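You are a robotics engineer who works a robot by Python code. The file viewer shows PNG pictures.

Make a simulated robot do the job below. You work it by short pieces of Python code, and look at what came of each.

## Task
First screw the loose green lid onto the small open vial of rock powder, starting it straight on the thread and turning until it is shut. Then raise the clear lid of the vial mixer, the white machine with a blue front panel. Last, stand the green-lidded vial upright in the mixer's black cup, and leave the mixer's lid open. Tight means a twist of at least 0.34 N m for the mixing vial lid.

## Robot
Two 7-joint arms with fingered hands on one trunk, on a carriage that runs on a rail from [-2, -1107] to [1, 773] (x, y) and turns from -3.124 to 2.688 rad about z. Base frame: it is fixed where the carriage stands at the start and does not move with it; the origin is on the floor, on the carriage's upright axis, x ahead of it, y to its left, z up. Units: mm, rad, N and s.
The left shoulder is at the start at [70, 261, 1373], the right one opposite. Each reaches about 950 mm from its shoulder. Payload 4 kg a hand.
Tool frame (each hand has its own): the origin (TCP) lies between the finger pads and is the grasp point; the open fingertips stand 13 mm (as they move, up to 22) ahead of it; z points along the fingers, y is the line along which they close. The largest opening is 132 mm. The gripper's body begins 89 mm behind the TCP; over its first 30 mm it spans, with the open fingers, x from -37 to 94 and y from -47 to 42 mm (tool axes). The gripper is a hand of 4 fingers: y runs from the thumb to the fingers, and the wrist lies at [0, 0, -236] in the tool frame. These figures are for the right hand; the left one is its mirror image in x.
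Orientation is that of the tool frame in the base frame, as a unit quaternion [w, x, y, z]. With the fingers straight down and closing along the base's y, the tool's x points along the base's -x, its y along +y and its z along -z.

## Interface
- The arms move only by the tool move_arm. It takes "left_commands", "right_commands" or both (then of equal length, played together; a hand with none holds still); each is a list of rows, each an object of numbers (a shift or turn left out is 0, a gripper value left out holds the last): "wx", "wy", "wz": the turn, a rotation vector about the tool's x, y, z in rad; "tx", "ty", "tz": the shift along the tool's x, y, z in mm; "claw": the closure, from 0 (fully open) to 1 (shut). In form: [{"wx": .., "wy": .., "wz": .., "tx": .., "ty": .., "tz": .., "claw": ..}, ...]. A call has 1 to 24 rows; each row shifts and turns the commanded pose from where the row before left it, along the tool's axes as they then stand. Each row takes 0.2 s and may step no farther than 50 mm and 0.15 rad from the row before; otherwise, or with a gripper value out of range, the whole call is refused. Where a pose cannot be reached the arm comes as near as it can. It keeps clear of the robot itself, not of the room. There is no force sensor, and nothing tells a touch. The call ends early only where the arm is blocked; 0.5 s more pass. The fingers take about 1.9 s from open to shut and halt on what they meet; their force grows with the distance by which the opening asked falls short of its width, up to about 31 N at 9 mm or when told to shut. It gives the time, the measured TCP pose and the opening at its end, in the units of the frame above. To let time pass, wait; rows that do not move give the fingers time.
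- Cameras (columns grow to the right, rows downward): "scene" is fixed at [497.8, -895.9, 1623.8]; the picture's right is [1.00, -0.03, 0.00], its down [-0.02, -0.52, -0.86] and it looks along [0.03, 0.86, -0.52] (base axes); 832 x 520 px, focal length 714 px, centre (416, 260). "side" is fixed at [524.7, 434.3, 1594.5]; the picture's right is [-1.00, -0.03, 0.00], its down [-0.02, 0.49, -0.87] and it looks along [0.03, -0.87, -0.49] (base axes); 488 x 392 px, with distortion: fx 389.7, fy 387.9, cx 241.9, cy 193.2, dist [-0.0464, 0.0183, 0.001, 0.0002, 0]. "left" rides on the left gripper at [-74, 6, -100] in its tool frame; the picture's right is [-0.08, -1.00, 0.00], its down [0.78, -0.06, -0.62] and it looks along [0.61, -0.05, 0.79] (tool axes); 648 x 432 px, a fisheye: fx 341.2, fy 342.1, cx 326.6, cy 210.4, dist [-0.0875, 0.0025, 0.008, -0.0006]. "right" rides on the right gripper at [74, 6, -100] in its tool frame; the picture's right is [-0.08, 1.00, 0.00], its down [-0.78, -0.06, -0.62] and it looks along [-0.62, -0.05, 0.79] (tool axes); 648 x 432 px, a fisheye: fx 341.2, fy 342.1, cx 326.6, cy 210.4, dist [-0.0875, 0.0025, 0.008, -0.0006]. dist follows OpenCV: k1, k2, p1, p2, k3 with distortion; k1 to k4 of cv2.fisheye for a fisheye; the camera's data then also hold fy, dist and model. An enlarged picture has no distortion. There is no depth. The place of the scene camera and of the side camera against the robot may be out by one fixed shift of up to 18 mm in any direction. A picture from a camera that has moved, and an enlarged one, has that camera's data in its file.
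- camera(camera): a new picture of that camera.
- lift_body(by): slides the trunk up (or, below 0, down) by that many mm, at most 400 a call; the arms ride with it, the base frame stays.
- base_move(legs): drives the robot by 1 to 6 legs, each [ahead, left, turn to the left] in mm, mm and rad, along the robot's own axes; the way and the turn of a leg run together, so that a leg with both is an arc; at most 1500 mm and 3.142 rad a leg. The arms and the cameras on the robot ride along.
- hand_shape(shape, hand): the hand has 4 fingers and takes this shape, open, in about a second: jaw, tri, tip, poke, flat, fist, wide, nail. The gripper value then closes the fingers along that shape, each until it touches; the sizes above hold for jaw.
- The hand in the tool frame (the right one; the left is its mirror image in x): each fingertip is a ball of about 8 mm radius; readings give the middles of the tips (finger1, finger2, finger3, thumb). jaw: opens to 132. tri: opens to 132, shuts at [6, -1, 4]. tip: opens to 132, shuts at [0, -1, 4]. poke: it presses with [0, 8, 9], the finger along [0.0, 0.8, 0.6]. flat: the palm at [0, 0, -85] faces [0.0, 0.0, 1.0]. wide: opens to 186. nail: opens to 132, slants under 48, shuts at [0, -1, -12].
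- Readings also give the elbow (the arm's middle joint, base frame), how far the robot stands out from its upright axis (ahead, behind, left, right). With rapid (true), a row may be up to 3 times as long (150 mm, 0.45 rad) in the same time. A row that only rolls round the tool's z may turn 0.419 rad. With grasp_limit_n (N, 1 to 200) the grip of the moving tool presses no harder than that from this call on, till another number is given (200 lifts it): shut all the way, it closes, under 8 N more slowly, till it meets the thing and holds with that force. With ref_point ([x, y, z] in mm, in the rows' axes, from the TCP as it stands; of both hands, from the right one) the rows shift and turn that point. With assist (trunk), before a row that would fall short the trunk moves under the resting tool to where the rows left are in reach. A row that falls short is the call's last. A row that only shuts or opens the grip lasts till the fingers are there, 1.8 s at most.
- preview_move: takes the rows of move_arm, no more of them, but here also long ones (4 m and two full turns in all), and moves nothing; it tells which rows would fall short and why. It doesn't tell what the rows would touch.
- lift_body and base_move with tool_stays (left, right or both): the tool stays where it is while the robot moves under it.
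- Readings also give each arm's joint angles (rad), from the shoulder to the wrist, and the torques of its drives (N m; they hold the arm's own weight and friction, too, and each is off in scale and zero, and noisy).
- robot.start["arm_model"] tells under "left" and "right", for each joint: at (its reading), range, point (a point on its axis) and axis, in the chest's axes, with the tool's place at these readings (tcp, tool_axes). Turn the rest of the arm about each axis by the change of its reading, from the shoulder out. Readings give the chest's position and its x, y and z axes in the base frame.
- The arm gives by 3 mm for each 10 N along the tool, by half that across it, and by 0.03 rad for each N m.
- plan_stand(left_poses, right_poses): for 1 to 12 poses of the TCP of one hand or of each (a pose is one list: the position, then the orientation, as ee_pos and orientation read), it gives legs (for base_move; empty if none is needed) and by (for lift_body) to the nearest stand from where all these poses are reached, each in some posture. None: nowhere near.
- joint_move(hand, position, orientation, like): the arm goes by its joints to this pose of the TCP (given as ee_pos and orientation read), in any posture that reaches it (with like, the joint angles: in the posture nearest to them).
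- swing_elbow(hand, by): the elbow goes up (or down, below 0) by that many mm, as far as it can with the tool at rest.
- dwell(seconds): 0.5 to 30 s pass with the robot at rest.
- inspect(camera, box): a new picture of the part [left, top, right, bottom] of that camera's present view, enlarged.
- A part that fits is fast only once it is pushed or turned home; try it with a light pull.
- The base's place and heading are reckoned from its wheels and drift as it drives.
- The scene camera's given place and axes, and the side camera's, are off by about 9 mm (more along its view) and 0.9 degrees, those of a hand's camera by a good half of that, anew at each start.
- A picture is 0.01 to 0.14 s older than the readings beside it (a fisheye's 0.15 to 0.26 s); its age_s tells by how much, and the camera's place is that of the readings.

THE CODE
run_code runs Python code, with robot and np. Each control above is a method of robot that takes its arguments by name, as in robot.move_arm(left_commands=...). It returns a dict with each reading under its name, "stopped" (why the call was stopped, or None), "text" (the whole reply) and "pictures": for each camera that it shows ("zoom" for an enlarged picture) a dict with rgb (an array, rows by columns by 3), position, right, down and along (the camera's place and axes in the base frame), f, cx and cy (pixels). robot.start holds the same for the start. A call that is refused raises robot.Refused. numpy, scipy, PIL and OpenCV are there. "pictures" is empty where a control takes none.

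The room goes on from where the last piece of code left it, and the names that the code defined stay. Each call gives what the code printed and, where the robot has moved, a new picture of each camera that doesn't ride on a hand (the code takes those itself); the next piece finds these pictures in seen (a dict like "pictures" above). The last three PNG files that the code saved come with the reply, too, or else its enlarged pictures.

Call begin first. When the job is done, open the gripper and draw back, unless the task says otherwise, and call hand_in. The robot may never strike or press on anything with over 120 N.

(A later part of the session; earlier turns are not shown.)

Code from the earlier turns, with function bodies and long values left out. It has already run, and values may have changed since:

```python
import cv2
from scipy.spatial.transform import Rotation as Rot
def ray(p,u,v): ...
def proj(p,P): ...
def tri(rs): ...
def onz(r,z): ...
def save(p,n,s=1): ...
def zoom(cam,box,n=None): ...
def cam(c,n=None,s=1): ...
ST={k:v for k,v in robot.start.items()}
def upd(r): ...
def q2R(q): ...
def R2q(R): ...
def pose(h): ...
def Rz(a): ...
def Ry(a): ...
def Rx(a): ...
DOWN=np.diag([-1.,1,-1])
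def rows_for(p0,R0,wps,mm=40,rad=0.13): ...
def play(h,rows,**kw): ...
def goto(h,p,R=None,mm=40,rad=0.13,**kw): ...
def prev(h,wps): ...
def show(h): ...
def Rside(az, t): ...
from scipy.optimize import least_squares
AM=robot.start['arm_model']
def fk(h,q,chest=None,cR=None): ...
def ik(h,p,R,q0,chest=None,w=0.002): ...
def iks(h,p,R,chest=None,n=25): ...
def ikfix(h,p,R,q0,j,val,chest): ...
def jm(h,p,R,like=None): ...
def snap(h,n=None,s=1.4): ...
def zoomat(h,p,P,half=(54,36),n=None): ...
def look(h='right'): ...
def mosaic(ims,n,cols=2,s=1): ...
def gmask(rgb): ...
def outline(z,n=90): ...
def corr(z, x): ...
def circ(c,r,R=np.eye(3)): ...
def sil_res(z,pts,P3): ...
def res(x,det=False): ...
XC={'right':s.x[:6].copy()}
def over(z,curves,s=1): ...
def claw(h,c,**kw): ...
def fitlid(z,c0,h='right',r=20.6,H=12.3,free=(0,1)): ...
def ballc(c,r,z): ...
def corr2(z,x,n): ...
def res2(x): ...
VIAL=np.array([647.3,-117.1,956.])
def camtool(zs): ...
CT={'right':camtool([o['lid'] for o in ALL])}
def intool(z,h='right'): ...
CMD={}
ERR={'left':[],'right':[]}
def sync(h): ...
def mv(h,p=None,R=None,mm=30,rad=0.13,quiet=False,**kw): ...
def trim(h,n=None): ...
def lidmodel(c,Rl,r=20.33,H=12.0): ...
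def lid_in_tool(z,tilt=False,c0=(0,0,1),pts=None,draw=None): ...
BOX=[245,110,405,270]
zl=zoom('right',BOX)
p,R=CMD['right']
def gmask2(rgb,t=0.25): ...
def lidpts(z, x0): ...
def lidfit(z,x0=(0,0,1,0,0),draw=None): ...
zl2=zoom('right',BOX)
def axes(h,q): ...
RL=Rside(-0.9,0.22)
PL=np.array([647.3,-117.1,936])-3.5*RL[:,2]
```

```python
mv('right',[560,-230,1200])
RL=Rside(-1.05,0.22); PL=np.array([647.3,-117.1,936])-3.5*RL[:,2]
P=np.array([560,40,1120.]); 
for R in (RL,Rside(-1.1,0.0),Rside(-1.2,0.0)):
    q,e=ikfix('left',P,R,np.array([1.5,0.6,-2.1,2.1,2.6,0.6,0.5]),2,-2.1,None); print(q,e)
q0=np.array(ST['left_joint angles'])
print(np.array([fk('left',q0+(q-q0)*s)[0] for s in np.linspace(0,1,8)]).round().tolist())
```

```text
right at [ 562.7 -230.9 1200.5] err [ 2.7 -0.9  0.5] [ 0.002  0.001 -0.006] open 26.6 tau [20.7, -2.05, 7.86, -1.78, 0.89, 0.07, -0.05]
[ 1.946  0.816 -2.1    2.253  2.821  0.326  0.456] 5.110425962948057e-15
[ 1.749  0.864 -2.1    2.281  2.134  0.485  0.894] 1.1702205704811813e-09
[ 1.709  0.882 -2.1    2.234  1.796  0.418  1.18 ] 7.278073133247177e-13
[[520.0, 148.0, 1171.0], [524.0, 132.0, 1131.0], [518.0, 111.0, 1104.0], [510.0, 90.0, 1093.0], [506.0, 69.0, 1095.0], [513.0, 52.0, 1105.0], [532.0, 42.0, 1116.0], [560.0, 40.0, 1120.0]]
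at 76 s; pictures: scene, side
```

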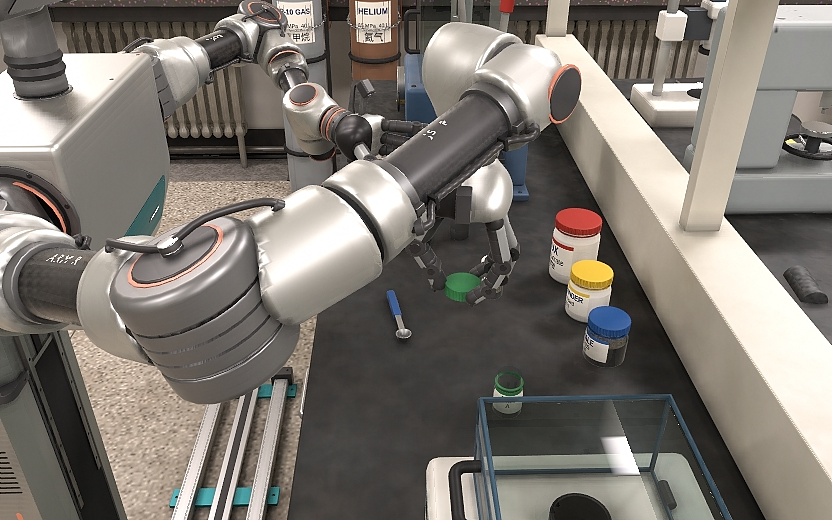

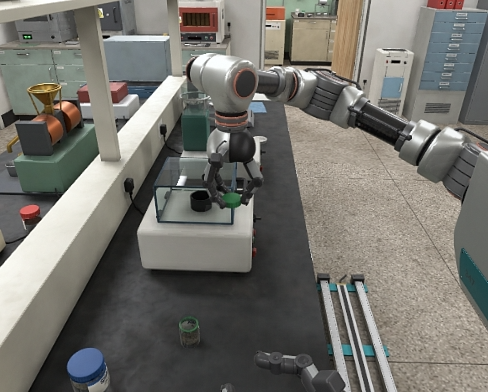

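```python
jm('left',P,Rside(-1.1,0.0),[1.749,0.864,-2.1,2.281,2.134,0.485,0.894])
print('a6',axes('left',ST['left_joint angles'])[5])
claw('left',0.35)
sync('left')
print(prev('left',[(PL-RL[:,2]*90+[0,0,60],RL),(PL-RL[:,2]*70,RL),(PL,RL)]))
mv('left',PL-RL[:,2]*70+[0,0,70],RL); show('left'); print('a6',axes('left',ST['left_joint angles'])[5])
pL=snap('left','a.png')
```

```text
left [ 559.8   39.7 1120. ] [0.604, 0.368, 0.603, -0.369] open 42.8 
 tips [[-23.6, 100.9, -11.1], [0.3, 28.9, 5.2], [22.8, 100.9, -10.6], [-0.2, -31.0, 3.0]] 
 q [1.71, 0.876, -2.046, 2.279, 2.169, 0.457, 0.85] 
 tau [16.65, -1.46, 8.63, 0.43, -1.0, 0.8, -0.04] elbow [331.1, 529.1, 1274.5]
a6 [-0.669 -0.341  0.66 ]
left open 84.0 [[-23.6, 100.9, -11.1], [1.5, 50.8, 4.5], [22.8, 100.9, -10.6], [-0.2, -51.7, 3.8]]
every row is in reach
left fingertips at the last pose, as now bent (base frame): [[731.0, -60.0, 961.0], [692.0, -93.0, 935.0], [726.0, -51.0, 916.0], [602.0, -143.0, 936.0]]
left at [ 611.4  -54.1 1021.7] err [-0.21   0.781 -0.34 ] [-0.005 -0.    -0.007] open 84.5 tau [20.27, -1.45, 8.82, -0.64, -0.88, 0.71, -0.05]
left [ 611.4  -54.1 1021.7] [0.541, 0.392, 0.673, -0.317] open 84.5 
 tips [[-23.6, 100.9, -11.1], [1.5, 50.8, 4.5], [22.8, 100.9, -10.6], [-0.2, -51.7, 3.8]] 
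 q [1.73, 0.442, -2.164, 1.976, 2.513, 0.529, 0.728] 
 tau [20.27, -1.45, 8.82, -0.64, -0.88, 0.71, -0.05] elbow [415.0, 398.3, 1293.1]
a6 [-0.499 -0.466  0.73 ]
at 84 s; pictures: scene, side, a.png
```

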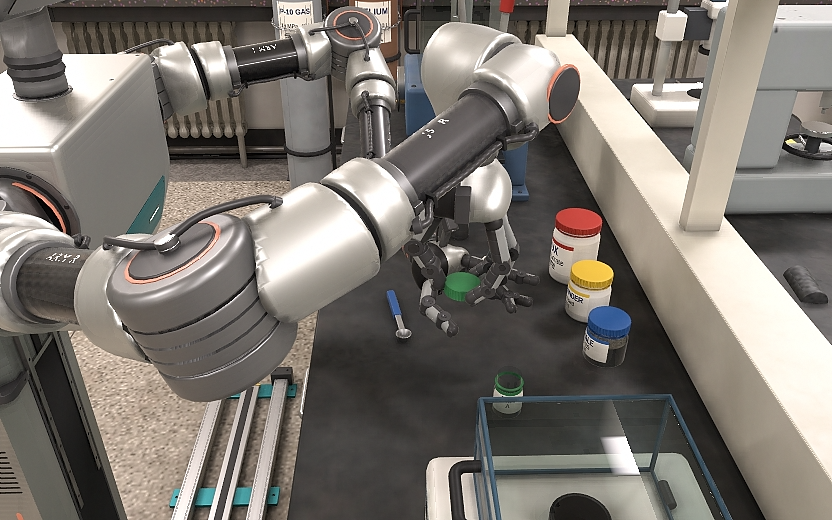

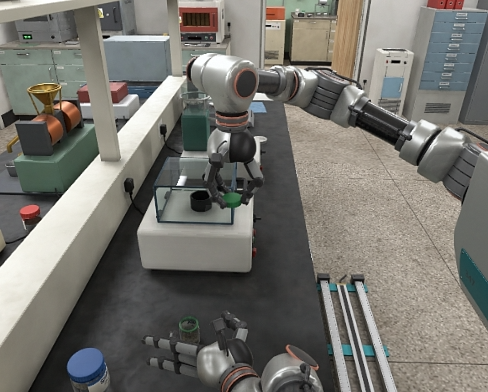

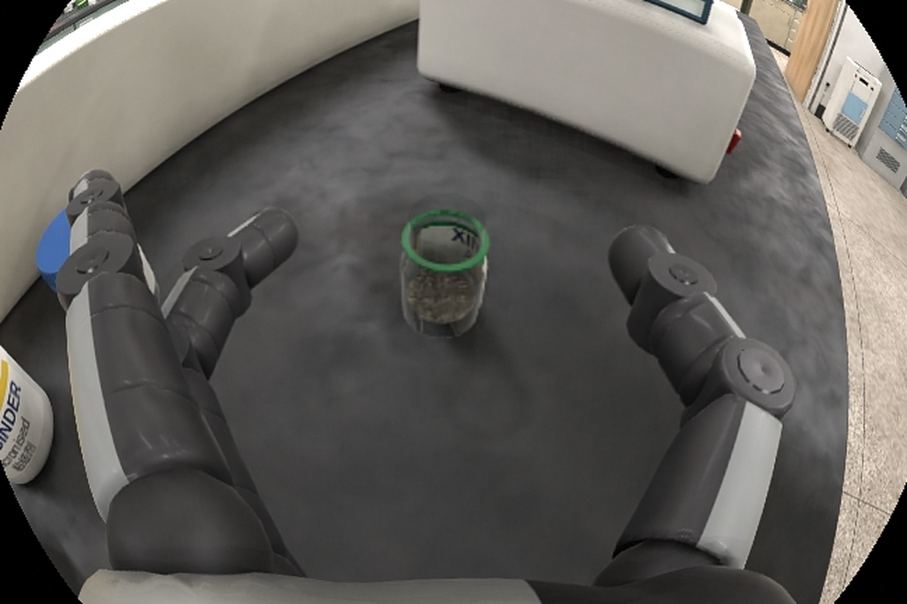

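```python
LO=[]
def lookL():
    p=snap('left'); d=np.linalg.norm(VIAL-p['position']); hw=int(341*42/d)
    z=zoomat('left',p,VIAL-[0,0,8],(hw,hw)); LO.append(dict(full=p,z=z,pts=outline(z,90))); return p
lookL()
mv('left',PL-RL[:,2]*70+[0,0,20],RL); lookL()
mv('left',PL-RL[:,2]*60,RL,mm=15); lookL(); trim('left')
mv('left',PL-RL[:,2]*35,RL,mm=15); lookL()
mv('left',PL-RL[:,2]*15,RL,mm=10); p=lookL(); save(p,'a.png',1.4)
show('left'); print('a6',axes('left',ST['left_joint angles'])[5])
mosaic([o['z']['rgb'] for o in LO],'b.png',3,0.6)
zoom('scene',[370,240,610,440],'c.png');
```

```text
left at [610.5 -52.5 971.6] err [-1.11   2.381 -0.44 ] [-0.005 -0.002 -0.005] open 84.5 tau [20.34, -1.27, 8.78, 0.09, -0.94, 0.67, -0.01]
left at [616.5 -62.2 948.9] err [ 0.034  1.146 -0.958] [-0.005 -0.002 -0.005] open 84.5 tau [20.05, -1.04, 8.82, 0.37, -0.95, 0.78, -0.04]
trim [-0.429  1.436 -0.579 -0.005 -0.002 -0.006]
left at [628.9 -84.7 942.5] err [ 0.295 -0.191 -1.902] [ 0.003 -0.001  0.003] open 84.5 tau [20.98, -0.77, 8.51, 0.22, -0.87, 0.77, -0.03]
left at [ 639.6 -101.5  940. ] err [ 1.283 -0.061 -0.037] [ 0.004 -0.002  0.002] open 84.5 tau [21.31, -1.42, 8.54, 0.13, -0.86, 0.82, -0.04]
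left [ 639.4 -101.7  940.1] [0.54, 0.392, 0.677, -0.31] open 84.5 
 tips [[-23.6, 100.9, -11.1], [1.5, 50.8, 4.5], [22.8, 100.9, -10.6], [-0.2, -51.7, 3.8]] 
 q [1.506, 0.286, -2.126, 1.702, 2.386, 0.518, 0.764] 
 tau [21.21, -1.08, 8.7, -0.09, -0.94, 0.72, -0.01] elbow [435.3, 339.3, 1215.0]
a6 [-0.521 -0.487  0.701]
at 90 s; pictures: scene, side, a.png, b.png, c.png
```

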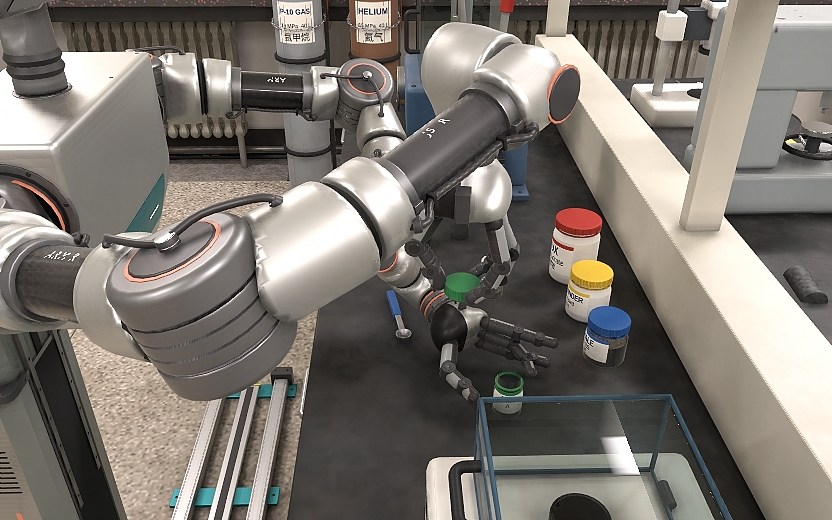

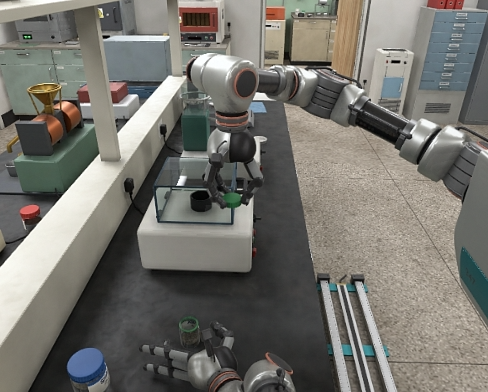

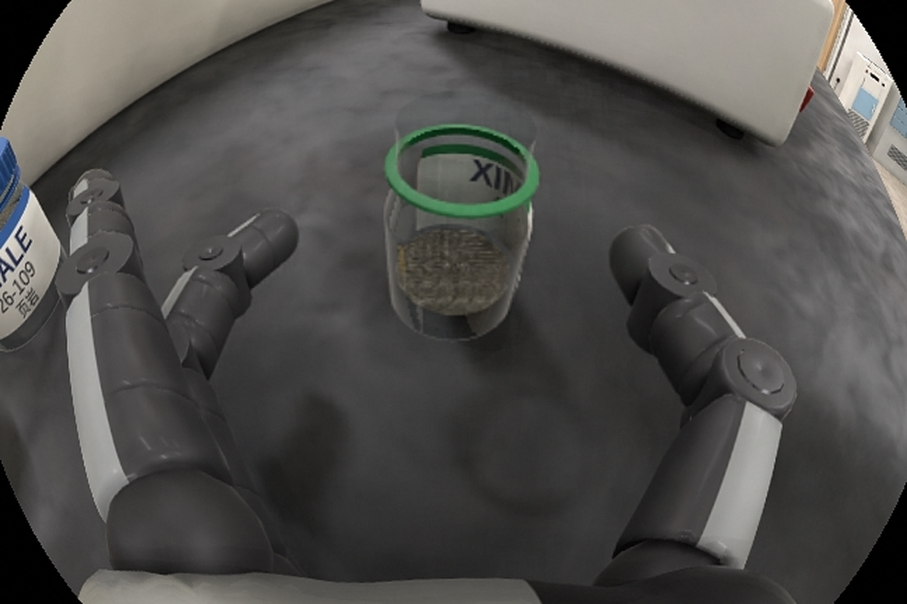

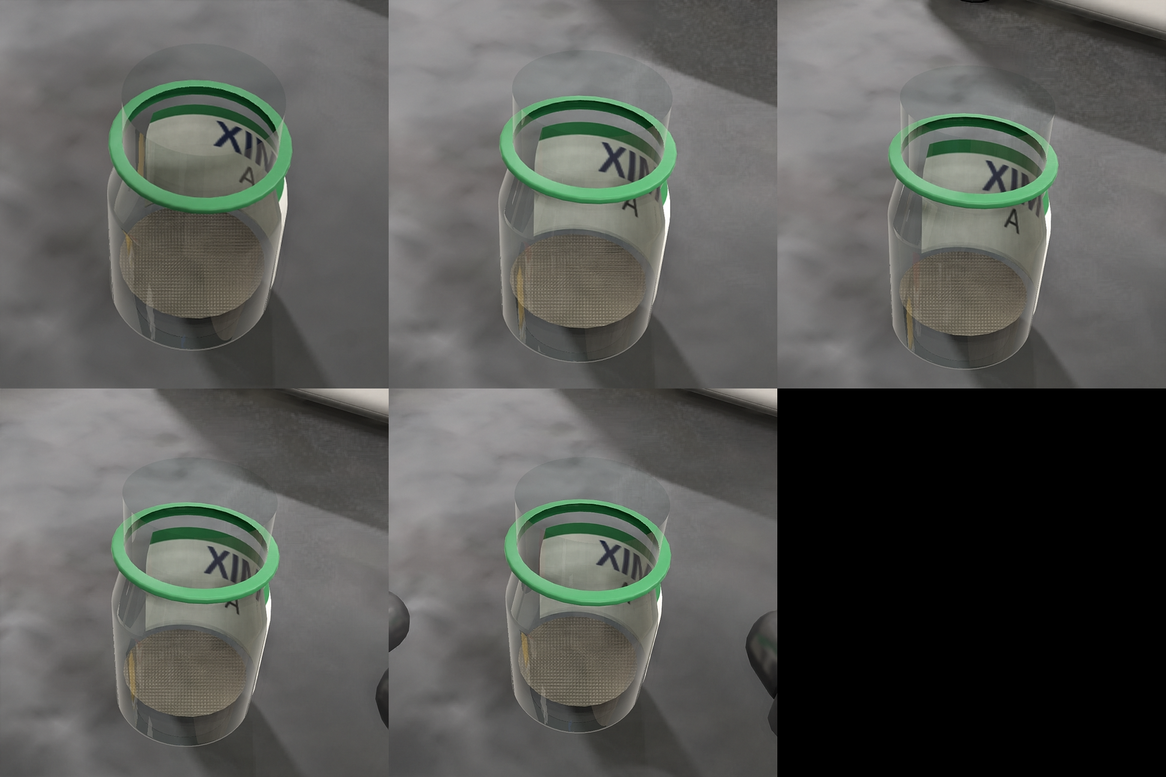

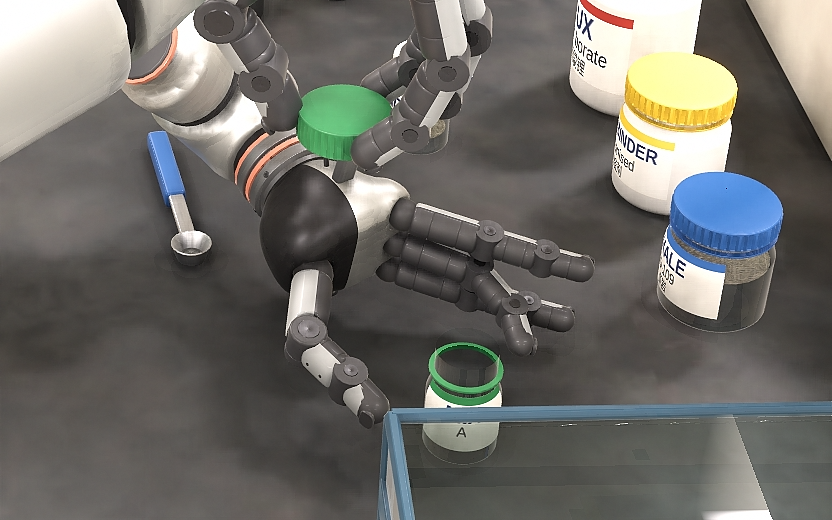

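```python
mv('left',PL,RL,mm=8); p=lookL()
def ringmodel(c,Rl=np.eye(3),r=20.25):
    n=Rl[:,2]; return np.vstack([circ(c,r-0.2,Rl),circ(c-1.6*n,r,Rl)])
def res3(x):
    out=[]
    for i,o in enumerate(LO):
        n=x[6+6*i:12+6*i]
        out.append(sil_res(corr2(o['z'],x,n),o['pts'],ringmodel(VIAL))/0.2); out.append(n/np.r_[.6,.6,.6,.002,.002,.002])
    return np.r_[np.concatenate(out),x[:3]/3,x[3:6]/0.006]
s3=least_squares(res3,np.zeros(6+6*len(LO)),loss='cauchy',f_scale=1.5,x_scale=np.tile([1,1,1,.003,.003,.003],len(LO)+1),max_nfev=60)
print(s3.x.reshape(-1,6)); XC['left']=s3.x[:6].copy(); CT['left']=camtool([o['z'] for o in LO])
def ring_in_tool(z,h='left',Rl=None,c0=None,tilt=False):
    zt=intool(z,h); pts=outline(z,150); P,R=CMD[h]
    Rl=R.T if Rl is None else Rl
    c0=R.T@(VIAL-P) if c0 is None else c0
    def f(x): return sil_res(zt,pts,ringmodel(x[:3],Rl@Rot.from_rotvec([x[3],x[4],0]).as_matrix() if tilt else Rl))
    s=least_squares(f,np.r_[c0,0,0] if tilt else c0,loss='cauchy',f_scale=0.15,x_scale=[1,1,1,.03,.03][:5 if tilt else 3])
    return s.x,round(float(np.median(np.abs(s.fun))),3)
z=LO[-1]['z']; c,_=ring_in_tool(z); print(c,_,'axis at pinch height',c-20*RL.T[:,2], ring_in_tool(z,tilt=True))
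zt=intool(z,'left'); Rl=RL.T; up=Rl[:,2]
save(dict(rgb=over(zt,[circ(c,20.2,Rl),circ(c+12*up,17.5,Rl),circ(c-55*up,20,Rl),circ(c-20*up,20.5,Rl)],1.4)),'b.png')
pt=intool(p,'left'); save(dict(rgb=over(pt,[ballc(np.array(t),8,pt) for t in ST['left_fingertips']],2)),'a.png')
```

```text
left at [ 647.1 -115.2  935.2] err [ 1.5   -1.063 -1.564] [0.007 0.    0.003] open 84.5 tau [20.98, -1.31, 8.57, -0.32, -0.83, 0.82, -0.05]
[[ 7.274 -0.043 -2.086  0.002  0.005  0.002]
 [ 0.368 -0.299  0.094  0.    -0.     0.   ]
 [-0.224 -0.044 -0.663  0.001  0.    -0.   ]
 [-0.391 -0.38   0.082  0.     0.    -0.   ]
 [-0.709  0.483  0.683 -0.    -0.001 -0.   ]
 [ 0.474 -0.066 -0.398  0.     0.001  0.   ]
 [ 0.26   0.55   0.098 -0.001 -0.     0.   ]]
[-20.234  -0.445  -2.573] 0.166 axis at pinch height [-0.717 -0.445  1.792] (array([-20.092,  -0.438,  -2.298,  -0.007,   0.002]), 0.161)
at 91 s; pictures: scene, side, b.png, a.png
```

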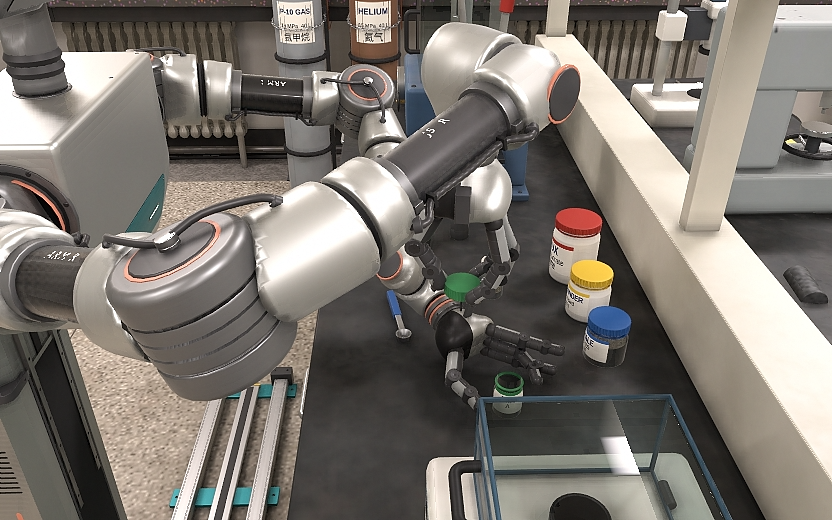

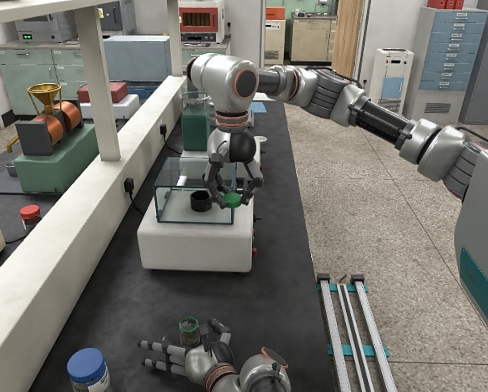

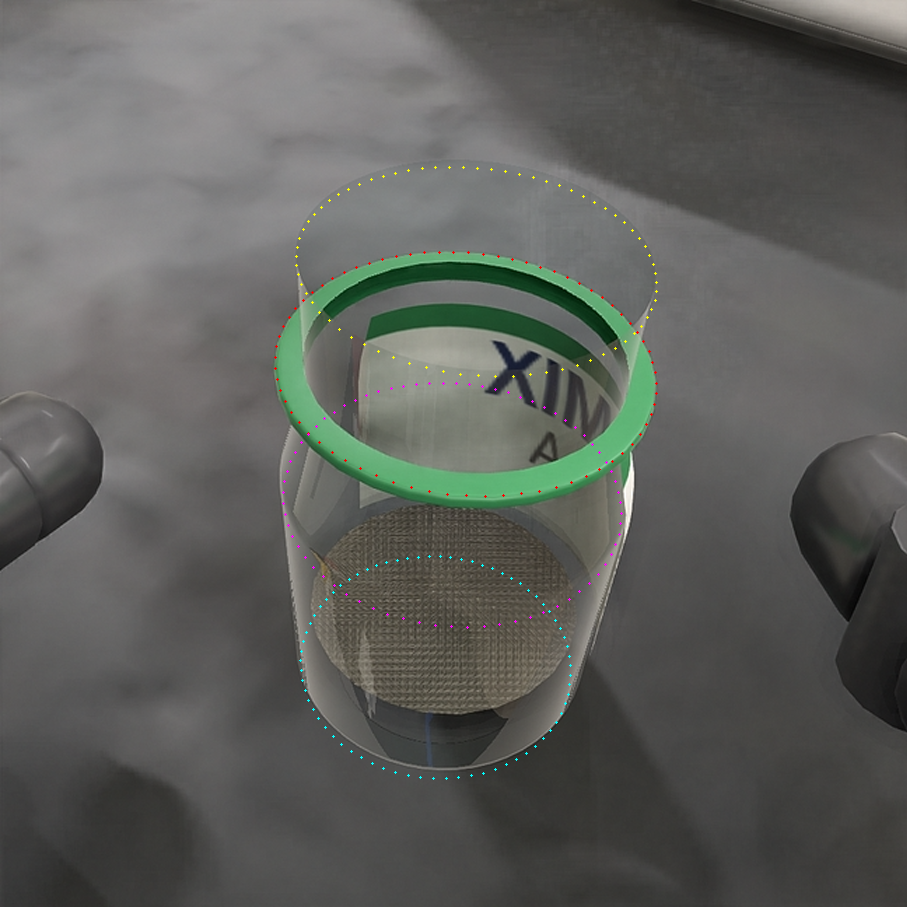

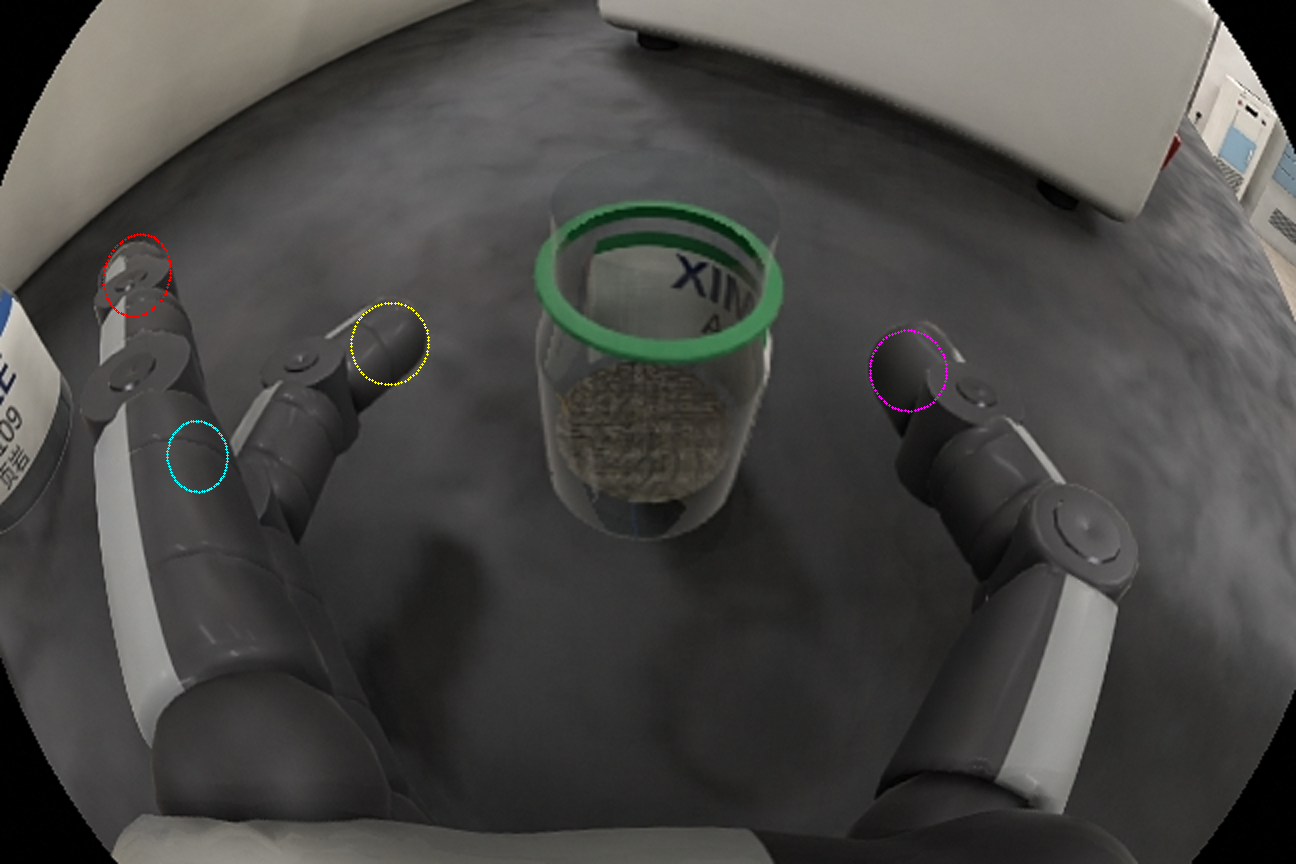

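```python
p,R=CMD['left']; mv('left',p+R@np.array([0.5,-0.3,-1.0]))
BOXL=[245,60,415,280]
def vialcheck(n=None):
    upd(robot.dwell(seconds=0.5)); z=zoom('left',BOXL,n); x,e=ring_in_tool(z,tilt=True); P,R=CMD['left']
    print('ring tool',x,e,'world',P+R@x[:3]); return z
z0=vialcheck()
claw('left',0.6); claw('left',1.0,grasp_limit_n=7); upd(robot.dwell(seconds=1.5)); z1=vialcheck(); show('left')
claw('left',1.0,grasp_limit_n=40); upd(robot.dwell(seconds=1.0)); z2=vialcheck(); show('left')
mosaic([z0['rgb'],z1['rgb'],z2['rgb']],'a.png',3,0.8); snap('left','b.png');
```

```text
left at [ 645.1 -113.5  936.7] err [ 0.3   -0.155  0.206] [ 0.005 -0.001  0.005] open 84.5 tau [21.43, -0.56, 8.91, -0.19, -0.99, 0.74, -0.02]
ring tool [-20.428  -0.04   -1.036  -0.006   0.003] 0.175 world [ 646.481 -116.355  956.656]
left open 51.8 [[-22.9, 102.1, -12.1], [0.2, 32.6, 5.0], [23.2, 101.8, -12.1], [-0.1, -34.5, 3.6]]
left open 36.4 [[-22.8, 92.6, -4.4], [0.6, 26.1, 5.0], [22.5, 93.1, -4.1], [0.6, -28.5, 3.2]]
ring tool [-20.443  -0.259  -1.31   -0.007   0.003] 0.377 world [ 646.16  -116.235  956.73 ]
left [ 645.3 -113.5  936.7] [0.542, 0.391, 0.677, -0.31] open 36.4 
 tips [[-23.3, 78.2, 2.8], [0.6, 26.1, 5.0], [23.1, 78.3, 2.4], [0.6, -28.5, 3.2]] 
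 q [1.491, 0.253, -2.114, 1.653, 2.384, 0.506, 0.771] 
 tau [21.12, -0.87, 8.86, -0.31, -0.97, 0.73, 0.0] elbow [433.2, 328.7, 1209.7]
left open 35.3 [[-22.8, 80.9, 2.3], [0.4, 25.1, 4.8], [22.9, 81.2, 2.3], [-0.4, -25.8, 3.0]]
ring tool [-20.429   0.233  -1.881  -0.007   0.005] 0.229 world [ 646.307 -115.504  956.841]
left [ 645.3 -113.5  936.6] [0.542, 0.391, 0.677, -0.31] open 35.3 
 tips [[-23.3, 78.8, 3.2], [0.4, 25.1, 4.8], [22.9, 78.8, 3.9], [-0.4, -25.8, 3.0]] 
 q [1.491, 0.253, -2.114, 1.653, 2.384, 0.506, 0.771] 
 tau [21.34, -0.89, 8.9, -0.3, -1.01, 0.79, 0.01] elbow [433.2, 328.7, 1209.7]
at 100 s; pictures: scene, side, a.png, b.png
```

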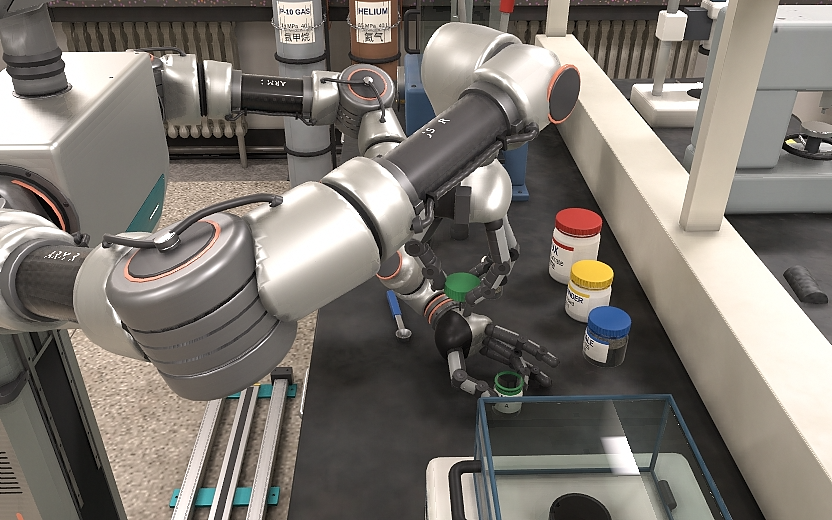

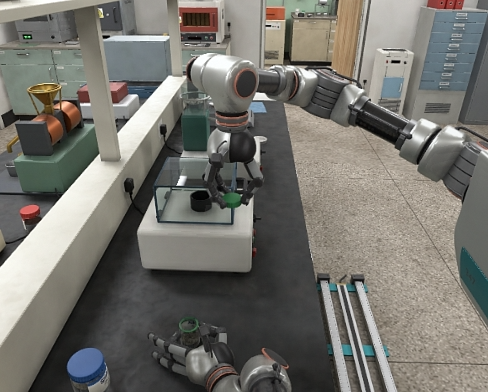

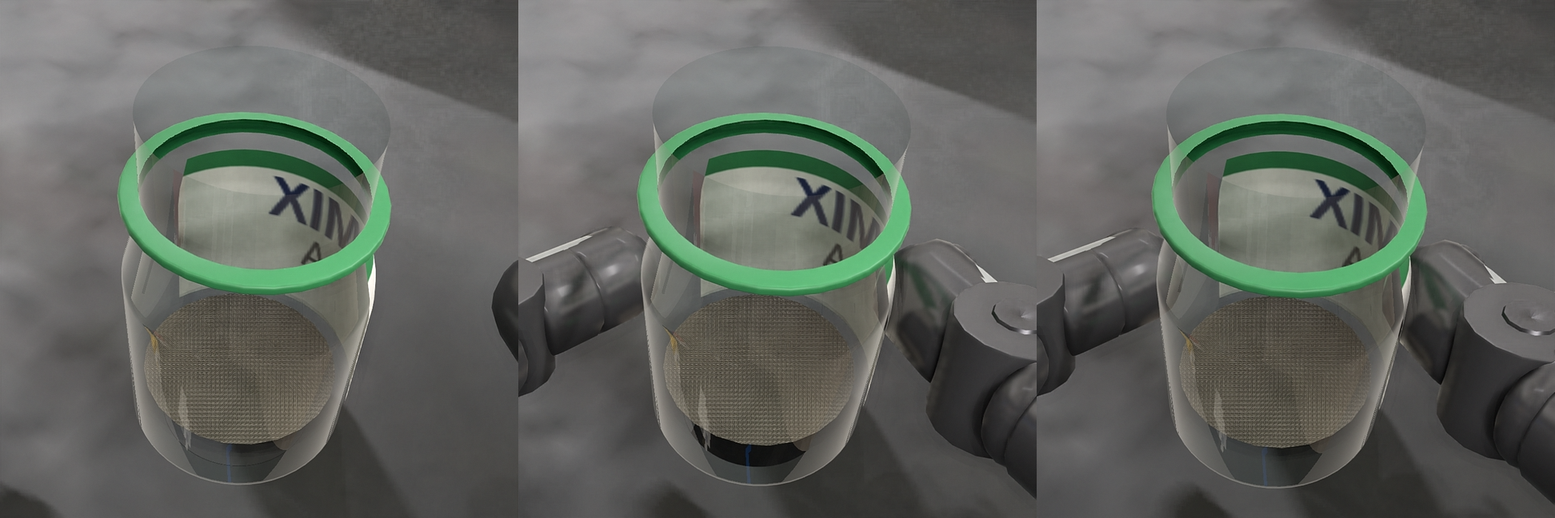

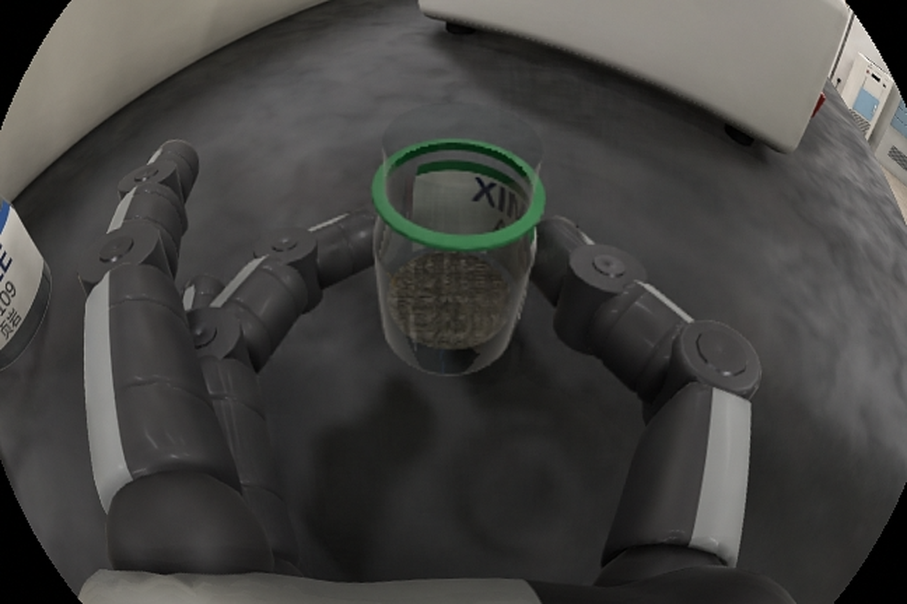

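```python
VIAL=np.array([647.1,-116.3,956.])
def RT(deg): return Rz(np.radians(deg))@DOWN
mv('right',[647,-140,1100],RT(245))
ERR['right']=[]
mv('right',[647,-116.3,1050]); mv('right',[647,-116.3,1020],mm=15); trim('right')
mv('right',[647,-116.3,1005],mm=10); mv('right',[647,-116.3,996],mm=10)
pR=snap('right'); pL=snap('left')
mosaic([pR['rgb'],pL['rgb']],'a.png',2,1.2)
zoom('scene',[440,270,600,430],'b.png')
zr=zoom('right',[225,60,425,280]); zl=zoom('left',[215,0,445,230]); mosaic([zr['rgb'],zl['rgb']],'c.png',2,1.1)
print(lidfit(zoom('right',BOX)))
```

```text
right at [ 648.2 -140.  1098.9] err [ 1.2  0.  -1.1] [-0.001  0.002 -0.003] open 26.6 tau [25.5, 0.44, 8.05, -0.69, 0.82, -0.09, 0.01]
right at [ 649.6 -116.7 1048.8] err [ 2.6 -0.4 -1.2] [-0.002 -0.001 -0.003] open 26.6 tau [25.51, 0.09, 8.43, -0.31, 0.85, -0.08, 0.02]
right at [ 648.1 -115.  1021.9] err [1.1 1.3 1.9] [-0.002 -0.001 -0.003] open 26.6 tau [25.46, 0.85, 7.79, -0.13, 0.84, -0.03, -0.03]
trim [ 1.85   0.45   0.35  -0.002 -0.001 -0.003]
right at [ 646.3 -115.8 1004.5] err [-0.7  0.5 -0.5] [-0.  0.  0.] open 26.6 tau [25.01, -0.31, 8.04, -0.14, 0.88, -0.06, -0.12]
right at [ 646.8 -116.   994.9] err [-0.2  0.3 -1.1] [-0.  0.  0.] open 26.6 tau [25.06, 0.12, 8.11, 0.19, 0.86, -0.02, 0.03]
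(array([ 0.064,  0.845, -0.196,  0.006, -0.013]), 0.019)
at 106 s; pictures: scene, side, a.png, b.png, c.png
```

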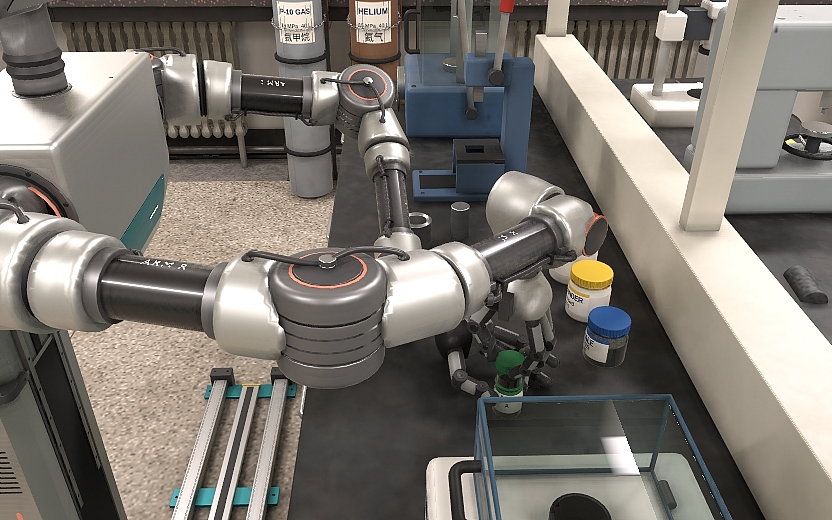

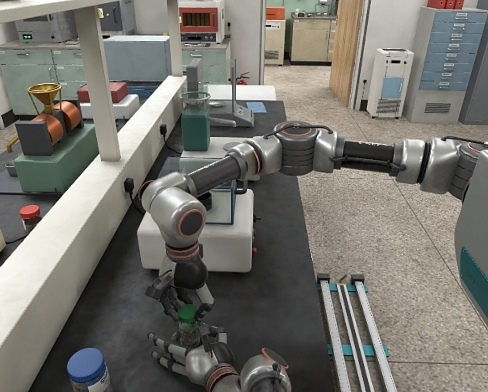

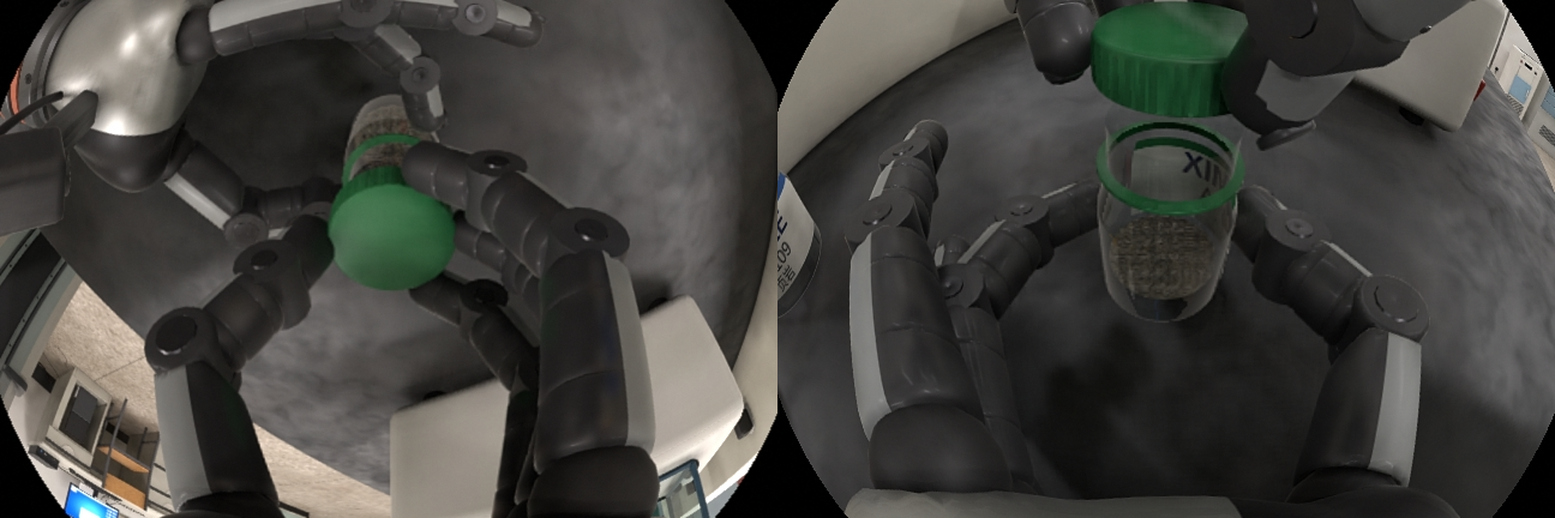

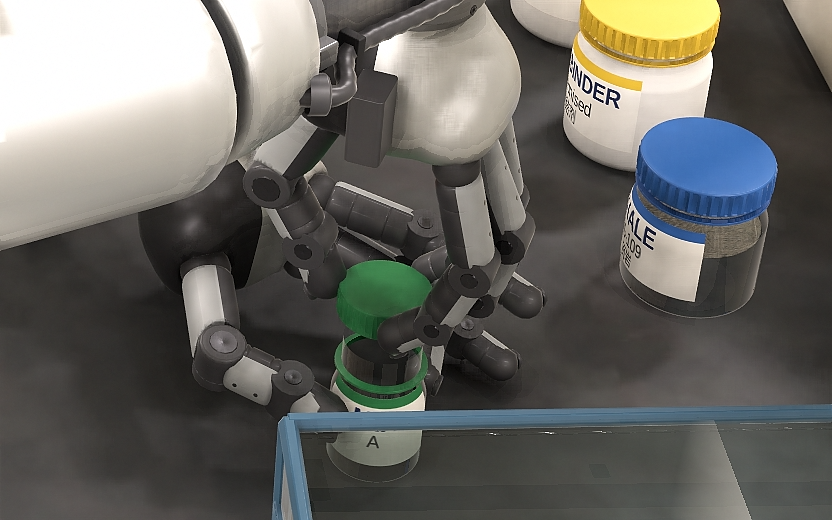

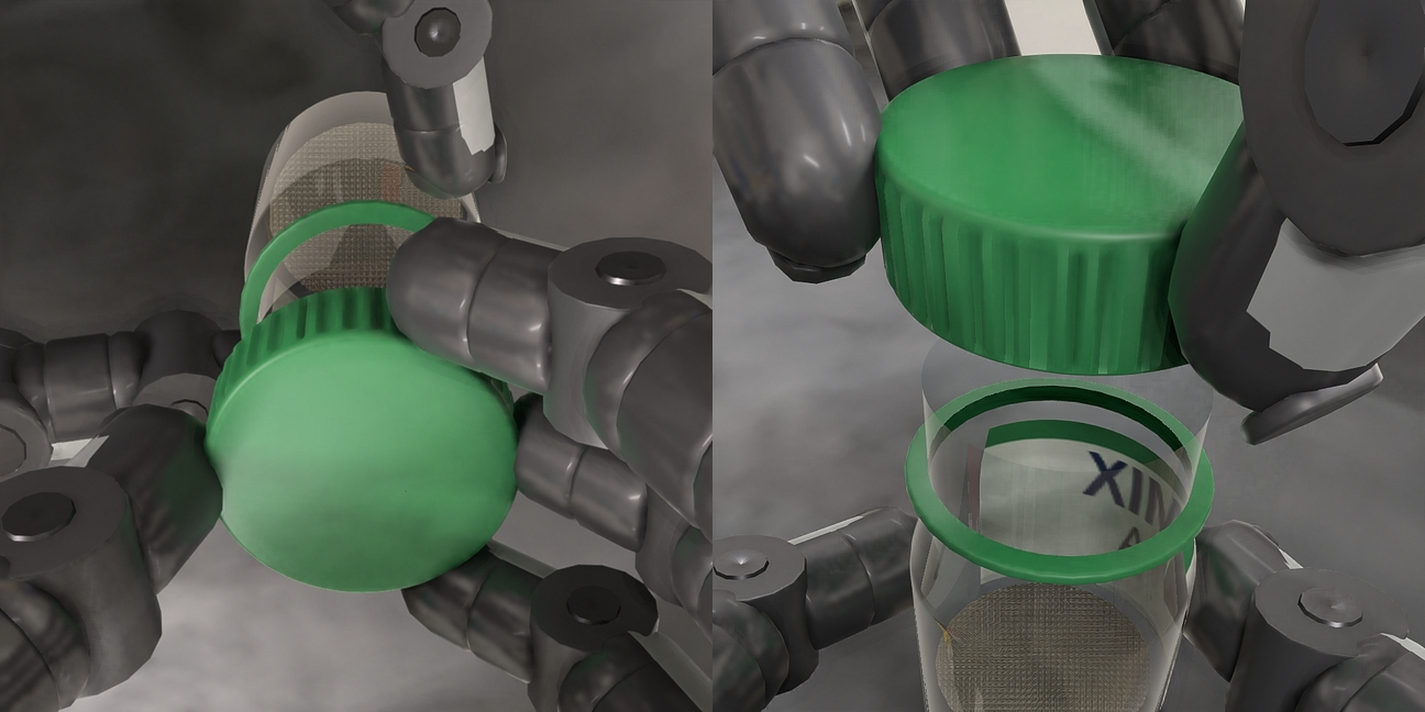

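```python
def inworld(z,h):
    zt=intool(z,h); P,R=CMD[h]; o=dict(zt); o['position']=P+R@zt['position']
    for k in('right','down','along'): o[k]=R@zt[k]
    return o
from scipy.ndimage import map_coordinates as mc
def edgefit(zw,model,x0,free,search=(16,8,4),draw=None,minG=2.0):
    a=zw['rgb'].astype(float); G=cv2.GaussianBlur((a[...,1]-(a[...,0]+a[...,2])/2),(0,0),0.8)
    x=np.array(x0,float); H,W=G.shape
    for sr in search:
        uv=proj(zw,model(x)); hull=cv2.convexHull(uv.astype(np.float32))[:,0].astype(float); cen=hull.mean(0); pts=[]
        for A,B in zip(hull,np.roll(hull,-1,0)):
            L=np.linalg.norm(B-A)
            if L<1e-3: continue
            n=np.array([B[1]-A[1],A[0]-B[0]])/L; n*=np.sign(n@(A-cen))
            for t in (np.arange(max(1,int(L/6)))+.5)/max(1,int(L/6)):
                u0=A+t*(B-A)
                if not(sr<u0[0]<W-sr and sr<u0[1]<H-sr): continue
                ss=np.arange(-sr,sr,.25); q=u0+ss[:,None]*n-.5; v=mc(G,[q[:,1],q[:,0]],order=1); g=-np.gradient(v)*4; k=np.argmax(g)
                if g[k]>minG and 0<k<len(ss)-1: pts.append(u0+ss[k]*n)
        pts=np.array(pts)
        def f(y):
            xx=x.copy(); xx[free]=y; return sil_res(zw,pts,model(xx))
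        s=least_squares(f,x[free],loss='cauchy',f_scale=0.08,x_scale=np.array([1,1,1,.03,.03])[free]); x[free]=s.x
    if draw is not None:
        M=model(x); im=over(zw,[M[:72],M[-72:]],1.0)
        for e,r in zip(pts,s.fun): cv2.circle(im,tuple(e.astype(int).tolist()),1,(0,0,255) if abs(r)<.15 else (255,255,255),-1)
        draw.append(im)
    return x,len(pts),round(float(np.median(np.abs(s.fun))),3)
def mlid(x): return lidmodel(x[:3],Rot.from_rotvec([x[3],x[4],0]).as_matrix()@np.diag([1,-1,-1.]))
def mring(x): return ringmodel(x[:3],Rot.from_rotvec([x[3],x[4],0]).as_matrix())
D=[]; zlw=inworld(zl,'left'); zrw=inworld(zr,'right')
print('L lid',edgefit(zlw,mlid,[647,-116,995.5,0,0],[0,1,2],(30,12,5)))
print('L lid',edgefit(zlw,mlid,[647,-116,995.5,0,0],[0,1,2,3,4],(30,12,5),draw=D))
print('L ring',edgefit(zlw,mring,[646.3,-115.5,956.8,0,0],[0,1,2]))
print('L ring',edgefit(zlw,mring,[646.3,-115.5,956.8,0,0],[0,1,2,3,4],draw=D))
print('R lid',edgefit(zrw,mlid,[647,-116,996,0,0],[0,1,2,3,4],draw=D))
print('R ring',edgefit(zrw,mring,[647,-116.3,956.8,0,0],[0,1],draw=D))
mosaic(D,'a.png')
```

```text
L lid (array([ 642.028, -110.193,  998.527,    0.   ,    0.   ]), 93, 0.101)
L lid (array([ 645.417, -113.593,  996.556,   -0.054,    0.014]), 106, 0.023)
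L ring (array([ 646.155, -115.251,  957.208,    0.   ,    0.   ]), 86, 0.047)
L ring (array([ 646.28 , -115.403,  957.057,   -0.006,    0.004]), 86, 0.035)
R lid (array([ 647.164, -116.727,  995.47 ,   -0.037,   -0.007]), 75, 0.042)
R ring (array([ 648.226, -117.514,  956.8  ,    0.   ,    0.   ]), 27, 0.042)
at 106 s; pictures: a.png
```

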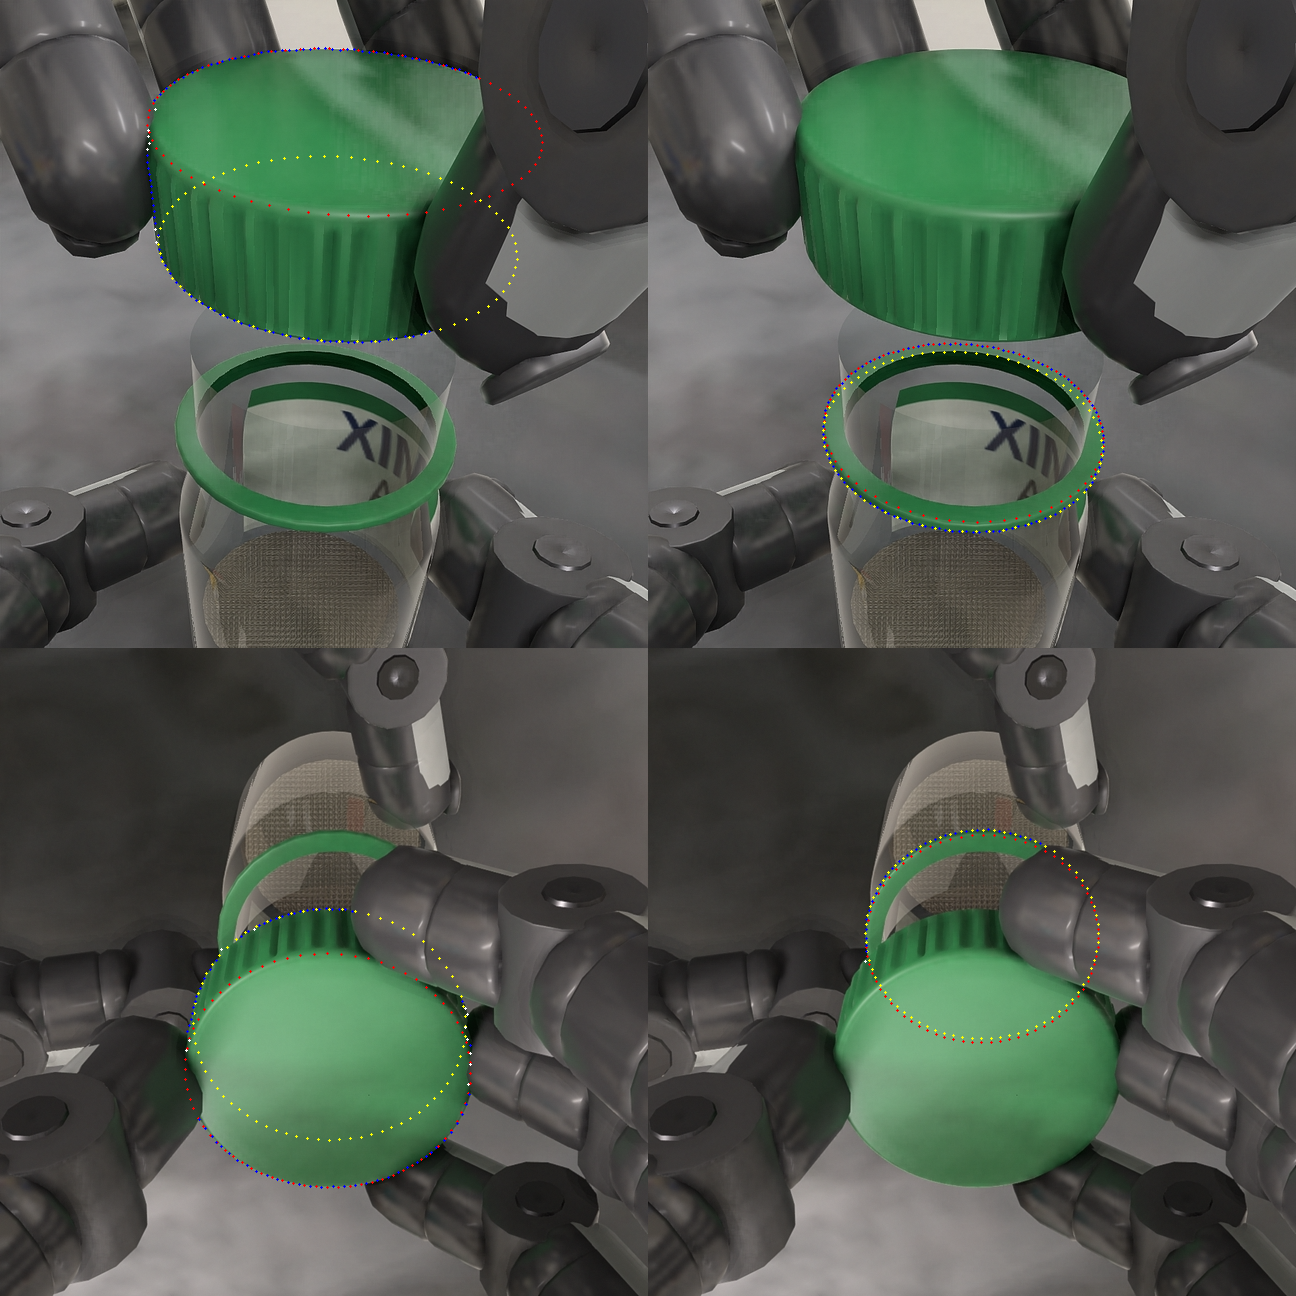

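```python
print(prev('right',[([647,-116.3,996],RT(a)) for a in (200,155,110,65,20,0)]))
SW=[];D=[]
for a in (245,200,155,110,65,20):
    mv('right',[647,-116.3,996],RT(a),rad=0.2 if False else 0.13); upd(robot.dwell(seconds=0.5))
    zl=zoom('left',[215,0,445,230]); zr=zoom('right',BOX); zs=zoom('scene',[470,335,550,400])
    x=edgefit(inworld(zl,'left'),mlid,[645.5,-114,996.5,0,0],[0,1,2,3,4],(30,12,5),draw=D)
    print(a,'L',x,'R',lidfit(zr)); SW.append((a,zl,zr,zs,CMD['right']))
mosaic(D,'a.png',3,0.8); mosaic([s[3]['rgb'] for s in SW],'b.png',3,0.6)
```

```text
every row is in reach
right fingertips at the last pose, as now bent (base frame): [[624.0, -104.0, 992.0], [647.0, -91.0, 992.0], [670.0, -105.0, 992.0], [647.0, -143.0, 993.0]]
right at [ 646.6 -116.   995. ] err [-0.4  0.3 -1. ] [-0.002 -0.001 -0.003] open 26.7 tau [25.53, 0.22, 8.11, -0.12, 0.92, 0.02, -0.04]
245 L (array([ 645.881, -113.888,  996.825,   -0.042,    0.033]), 107, 0.026) R (array([-0.768,  1.261,  1.493,  0.059, -0.068]), 0.049)
right at [ 646.3 -116.4  994.8] err [-0.7 -0.1 -1.2] [ 0.002  0.002 -0.001] open 27.3 tau [25.52, 1.12, 8.48, 0.26, 0.95, -0.06, -0.03]
200 L (array([ 645.953, -114.544,  996.837,    0.004,    0.035]), 67, 0.033) R (array([-0.087,  1.435, -0.257,  0.037, -0.018]), 0.021)
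right at [ 646.7 -116.5  994.3] err [-0.3 -0.2 -1.7] [ 0.004 -0.001 -0.003] open 27.3 tau [25.99, 0.59, 7.82, 0.26, 0.85, 0.0, -0.06]
155 L (array([ 644.6  , -115.164,  997.17 ,    0.023,    0.014]), 100, 0.027) R (array([-0.336,  1.151,  0.335,  0.035, -0.047]), 0.036)
right at [ 648.3 -117.4  994.5] err [ 1.3 -1.1 -1.5] [ 0.006  0.001 -0.004] open 27.3 tau [25.07, 0.61, 7.94, -0.15, 0.9, 0.05, -0.14]
110 L (array([ 643.565, -114.925,  996.966,    0.032,   -0.022]), 102, 0.026) R (array([-0.102,  1.258, -0.263,  0.029, -0.029]), 0.03)
right at [ 645.9 -116.3  995.5] err [-1.1  0.  -0.5] [0.006 0.002 0.002] open 27.0 tau [25.87, 0.86, 7.93, 0.07, 0.83, -0.03, -0.05]
65 L (array([ 644.612, -114.197,  996.392,    0.008,   -0.032]), 34, 0.028) R (array([-0.517,  0.543,  0.642,  0.009, -0.034]), 0.022)
right at [ 646.1 -116.3  995.9] err [-0.9  0.  -0.1] [ 0.004  0.003 -0.001] open 27.0 tau [25.47, 0.02, 7.82, -0.26, 0.95, 0.05, -0.1]
20 L (array([ 645.127, -114.242,  997.774,   -0.029,   -0.029]), 41, 0.023) R (array([-0.035,  0.88 , -0.452,  0.016, -0.005]), 0.026)
at 118 s; pictures: scene, side, a.png, b.png
```

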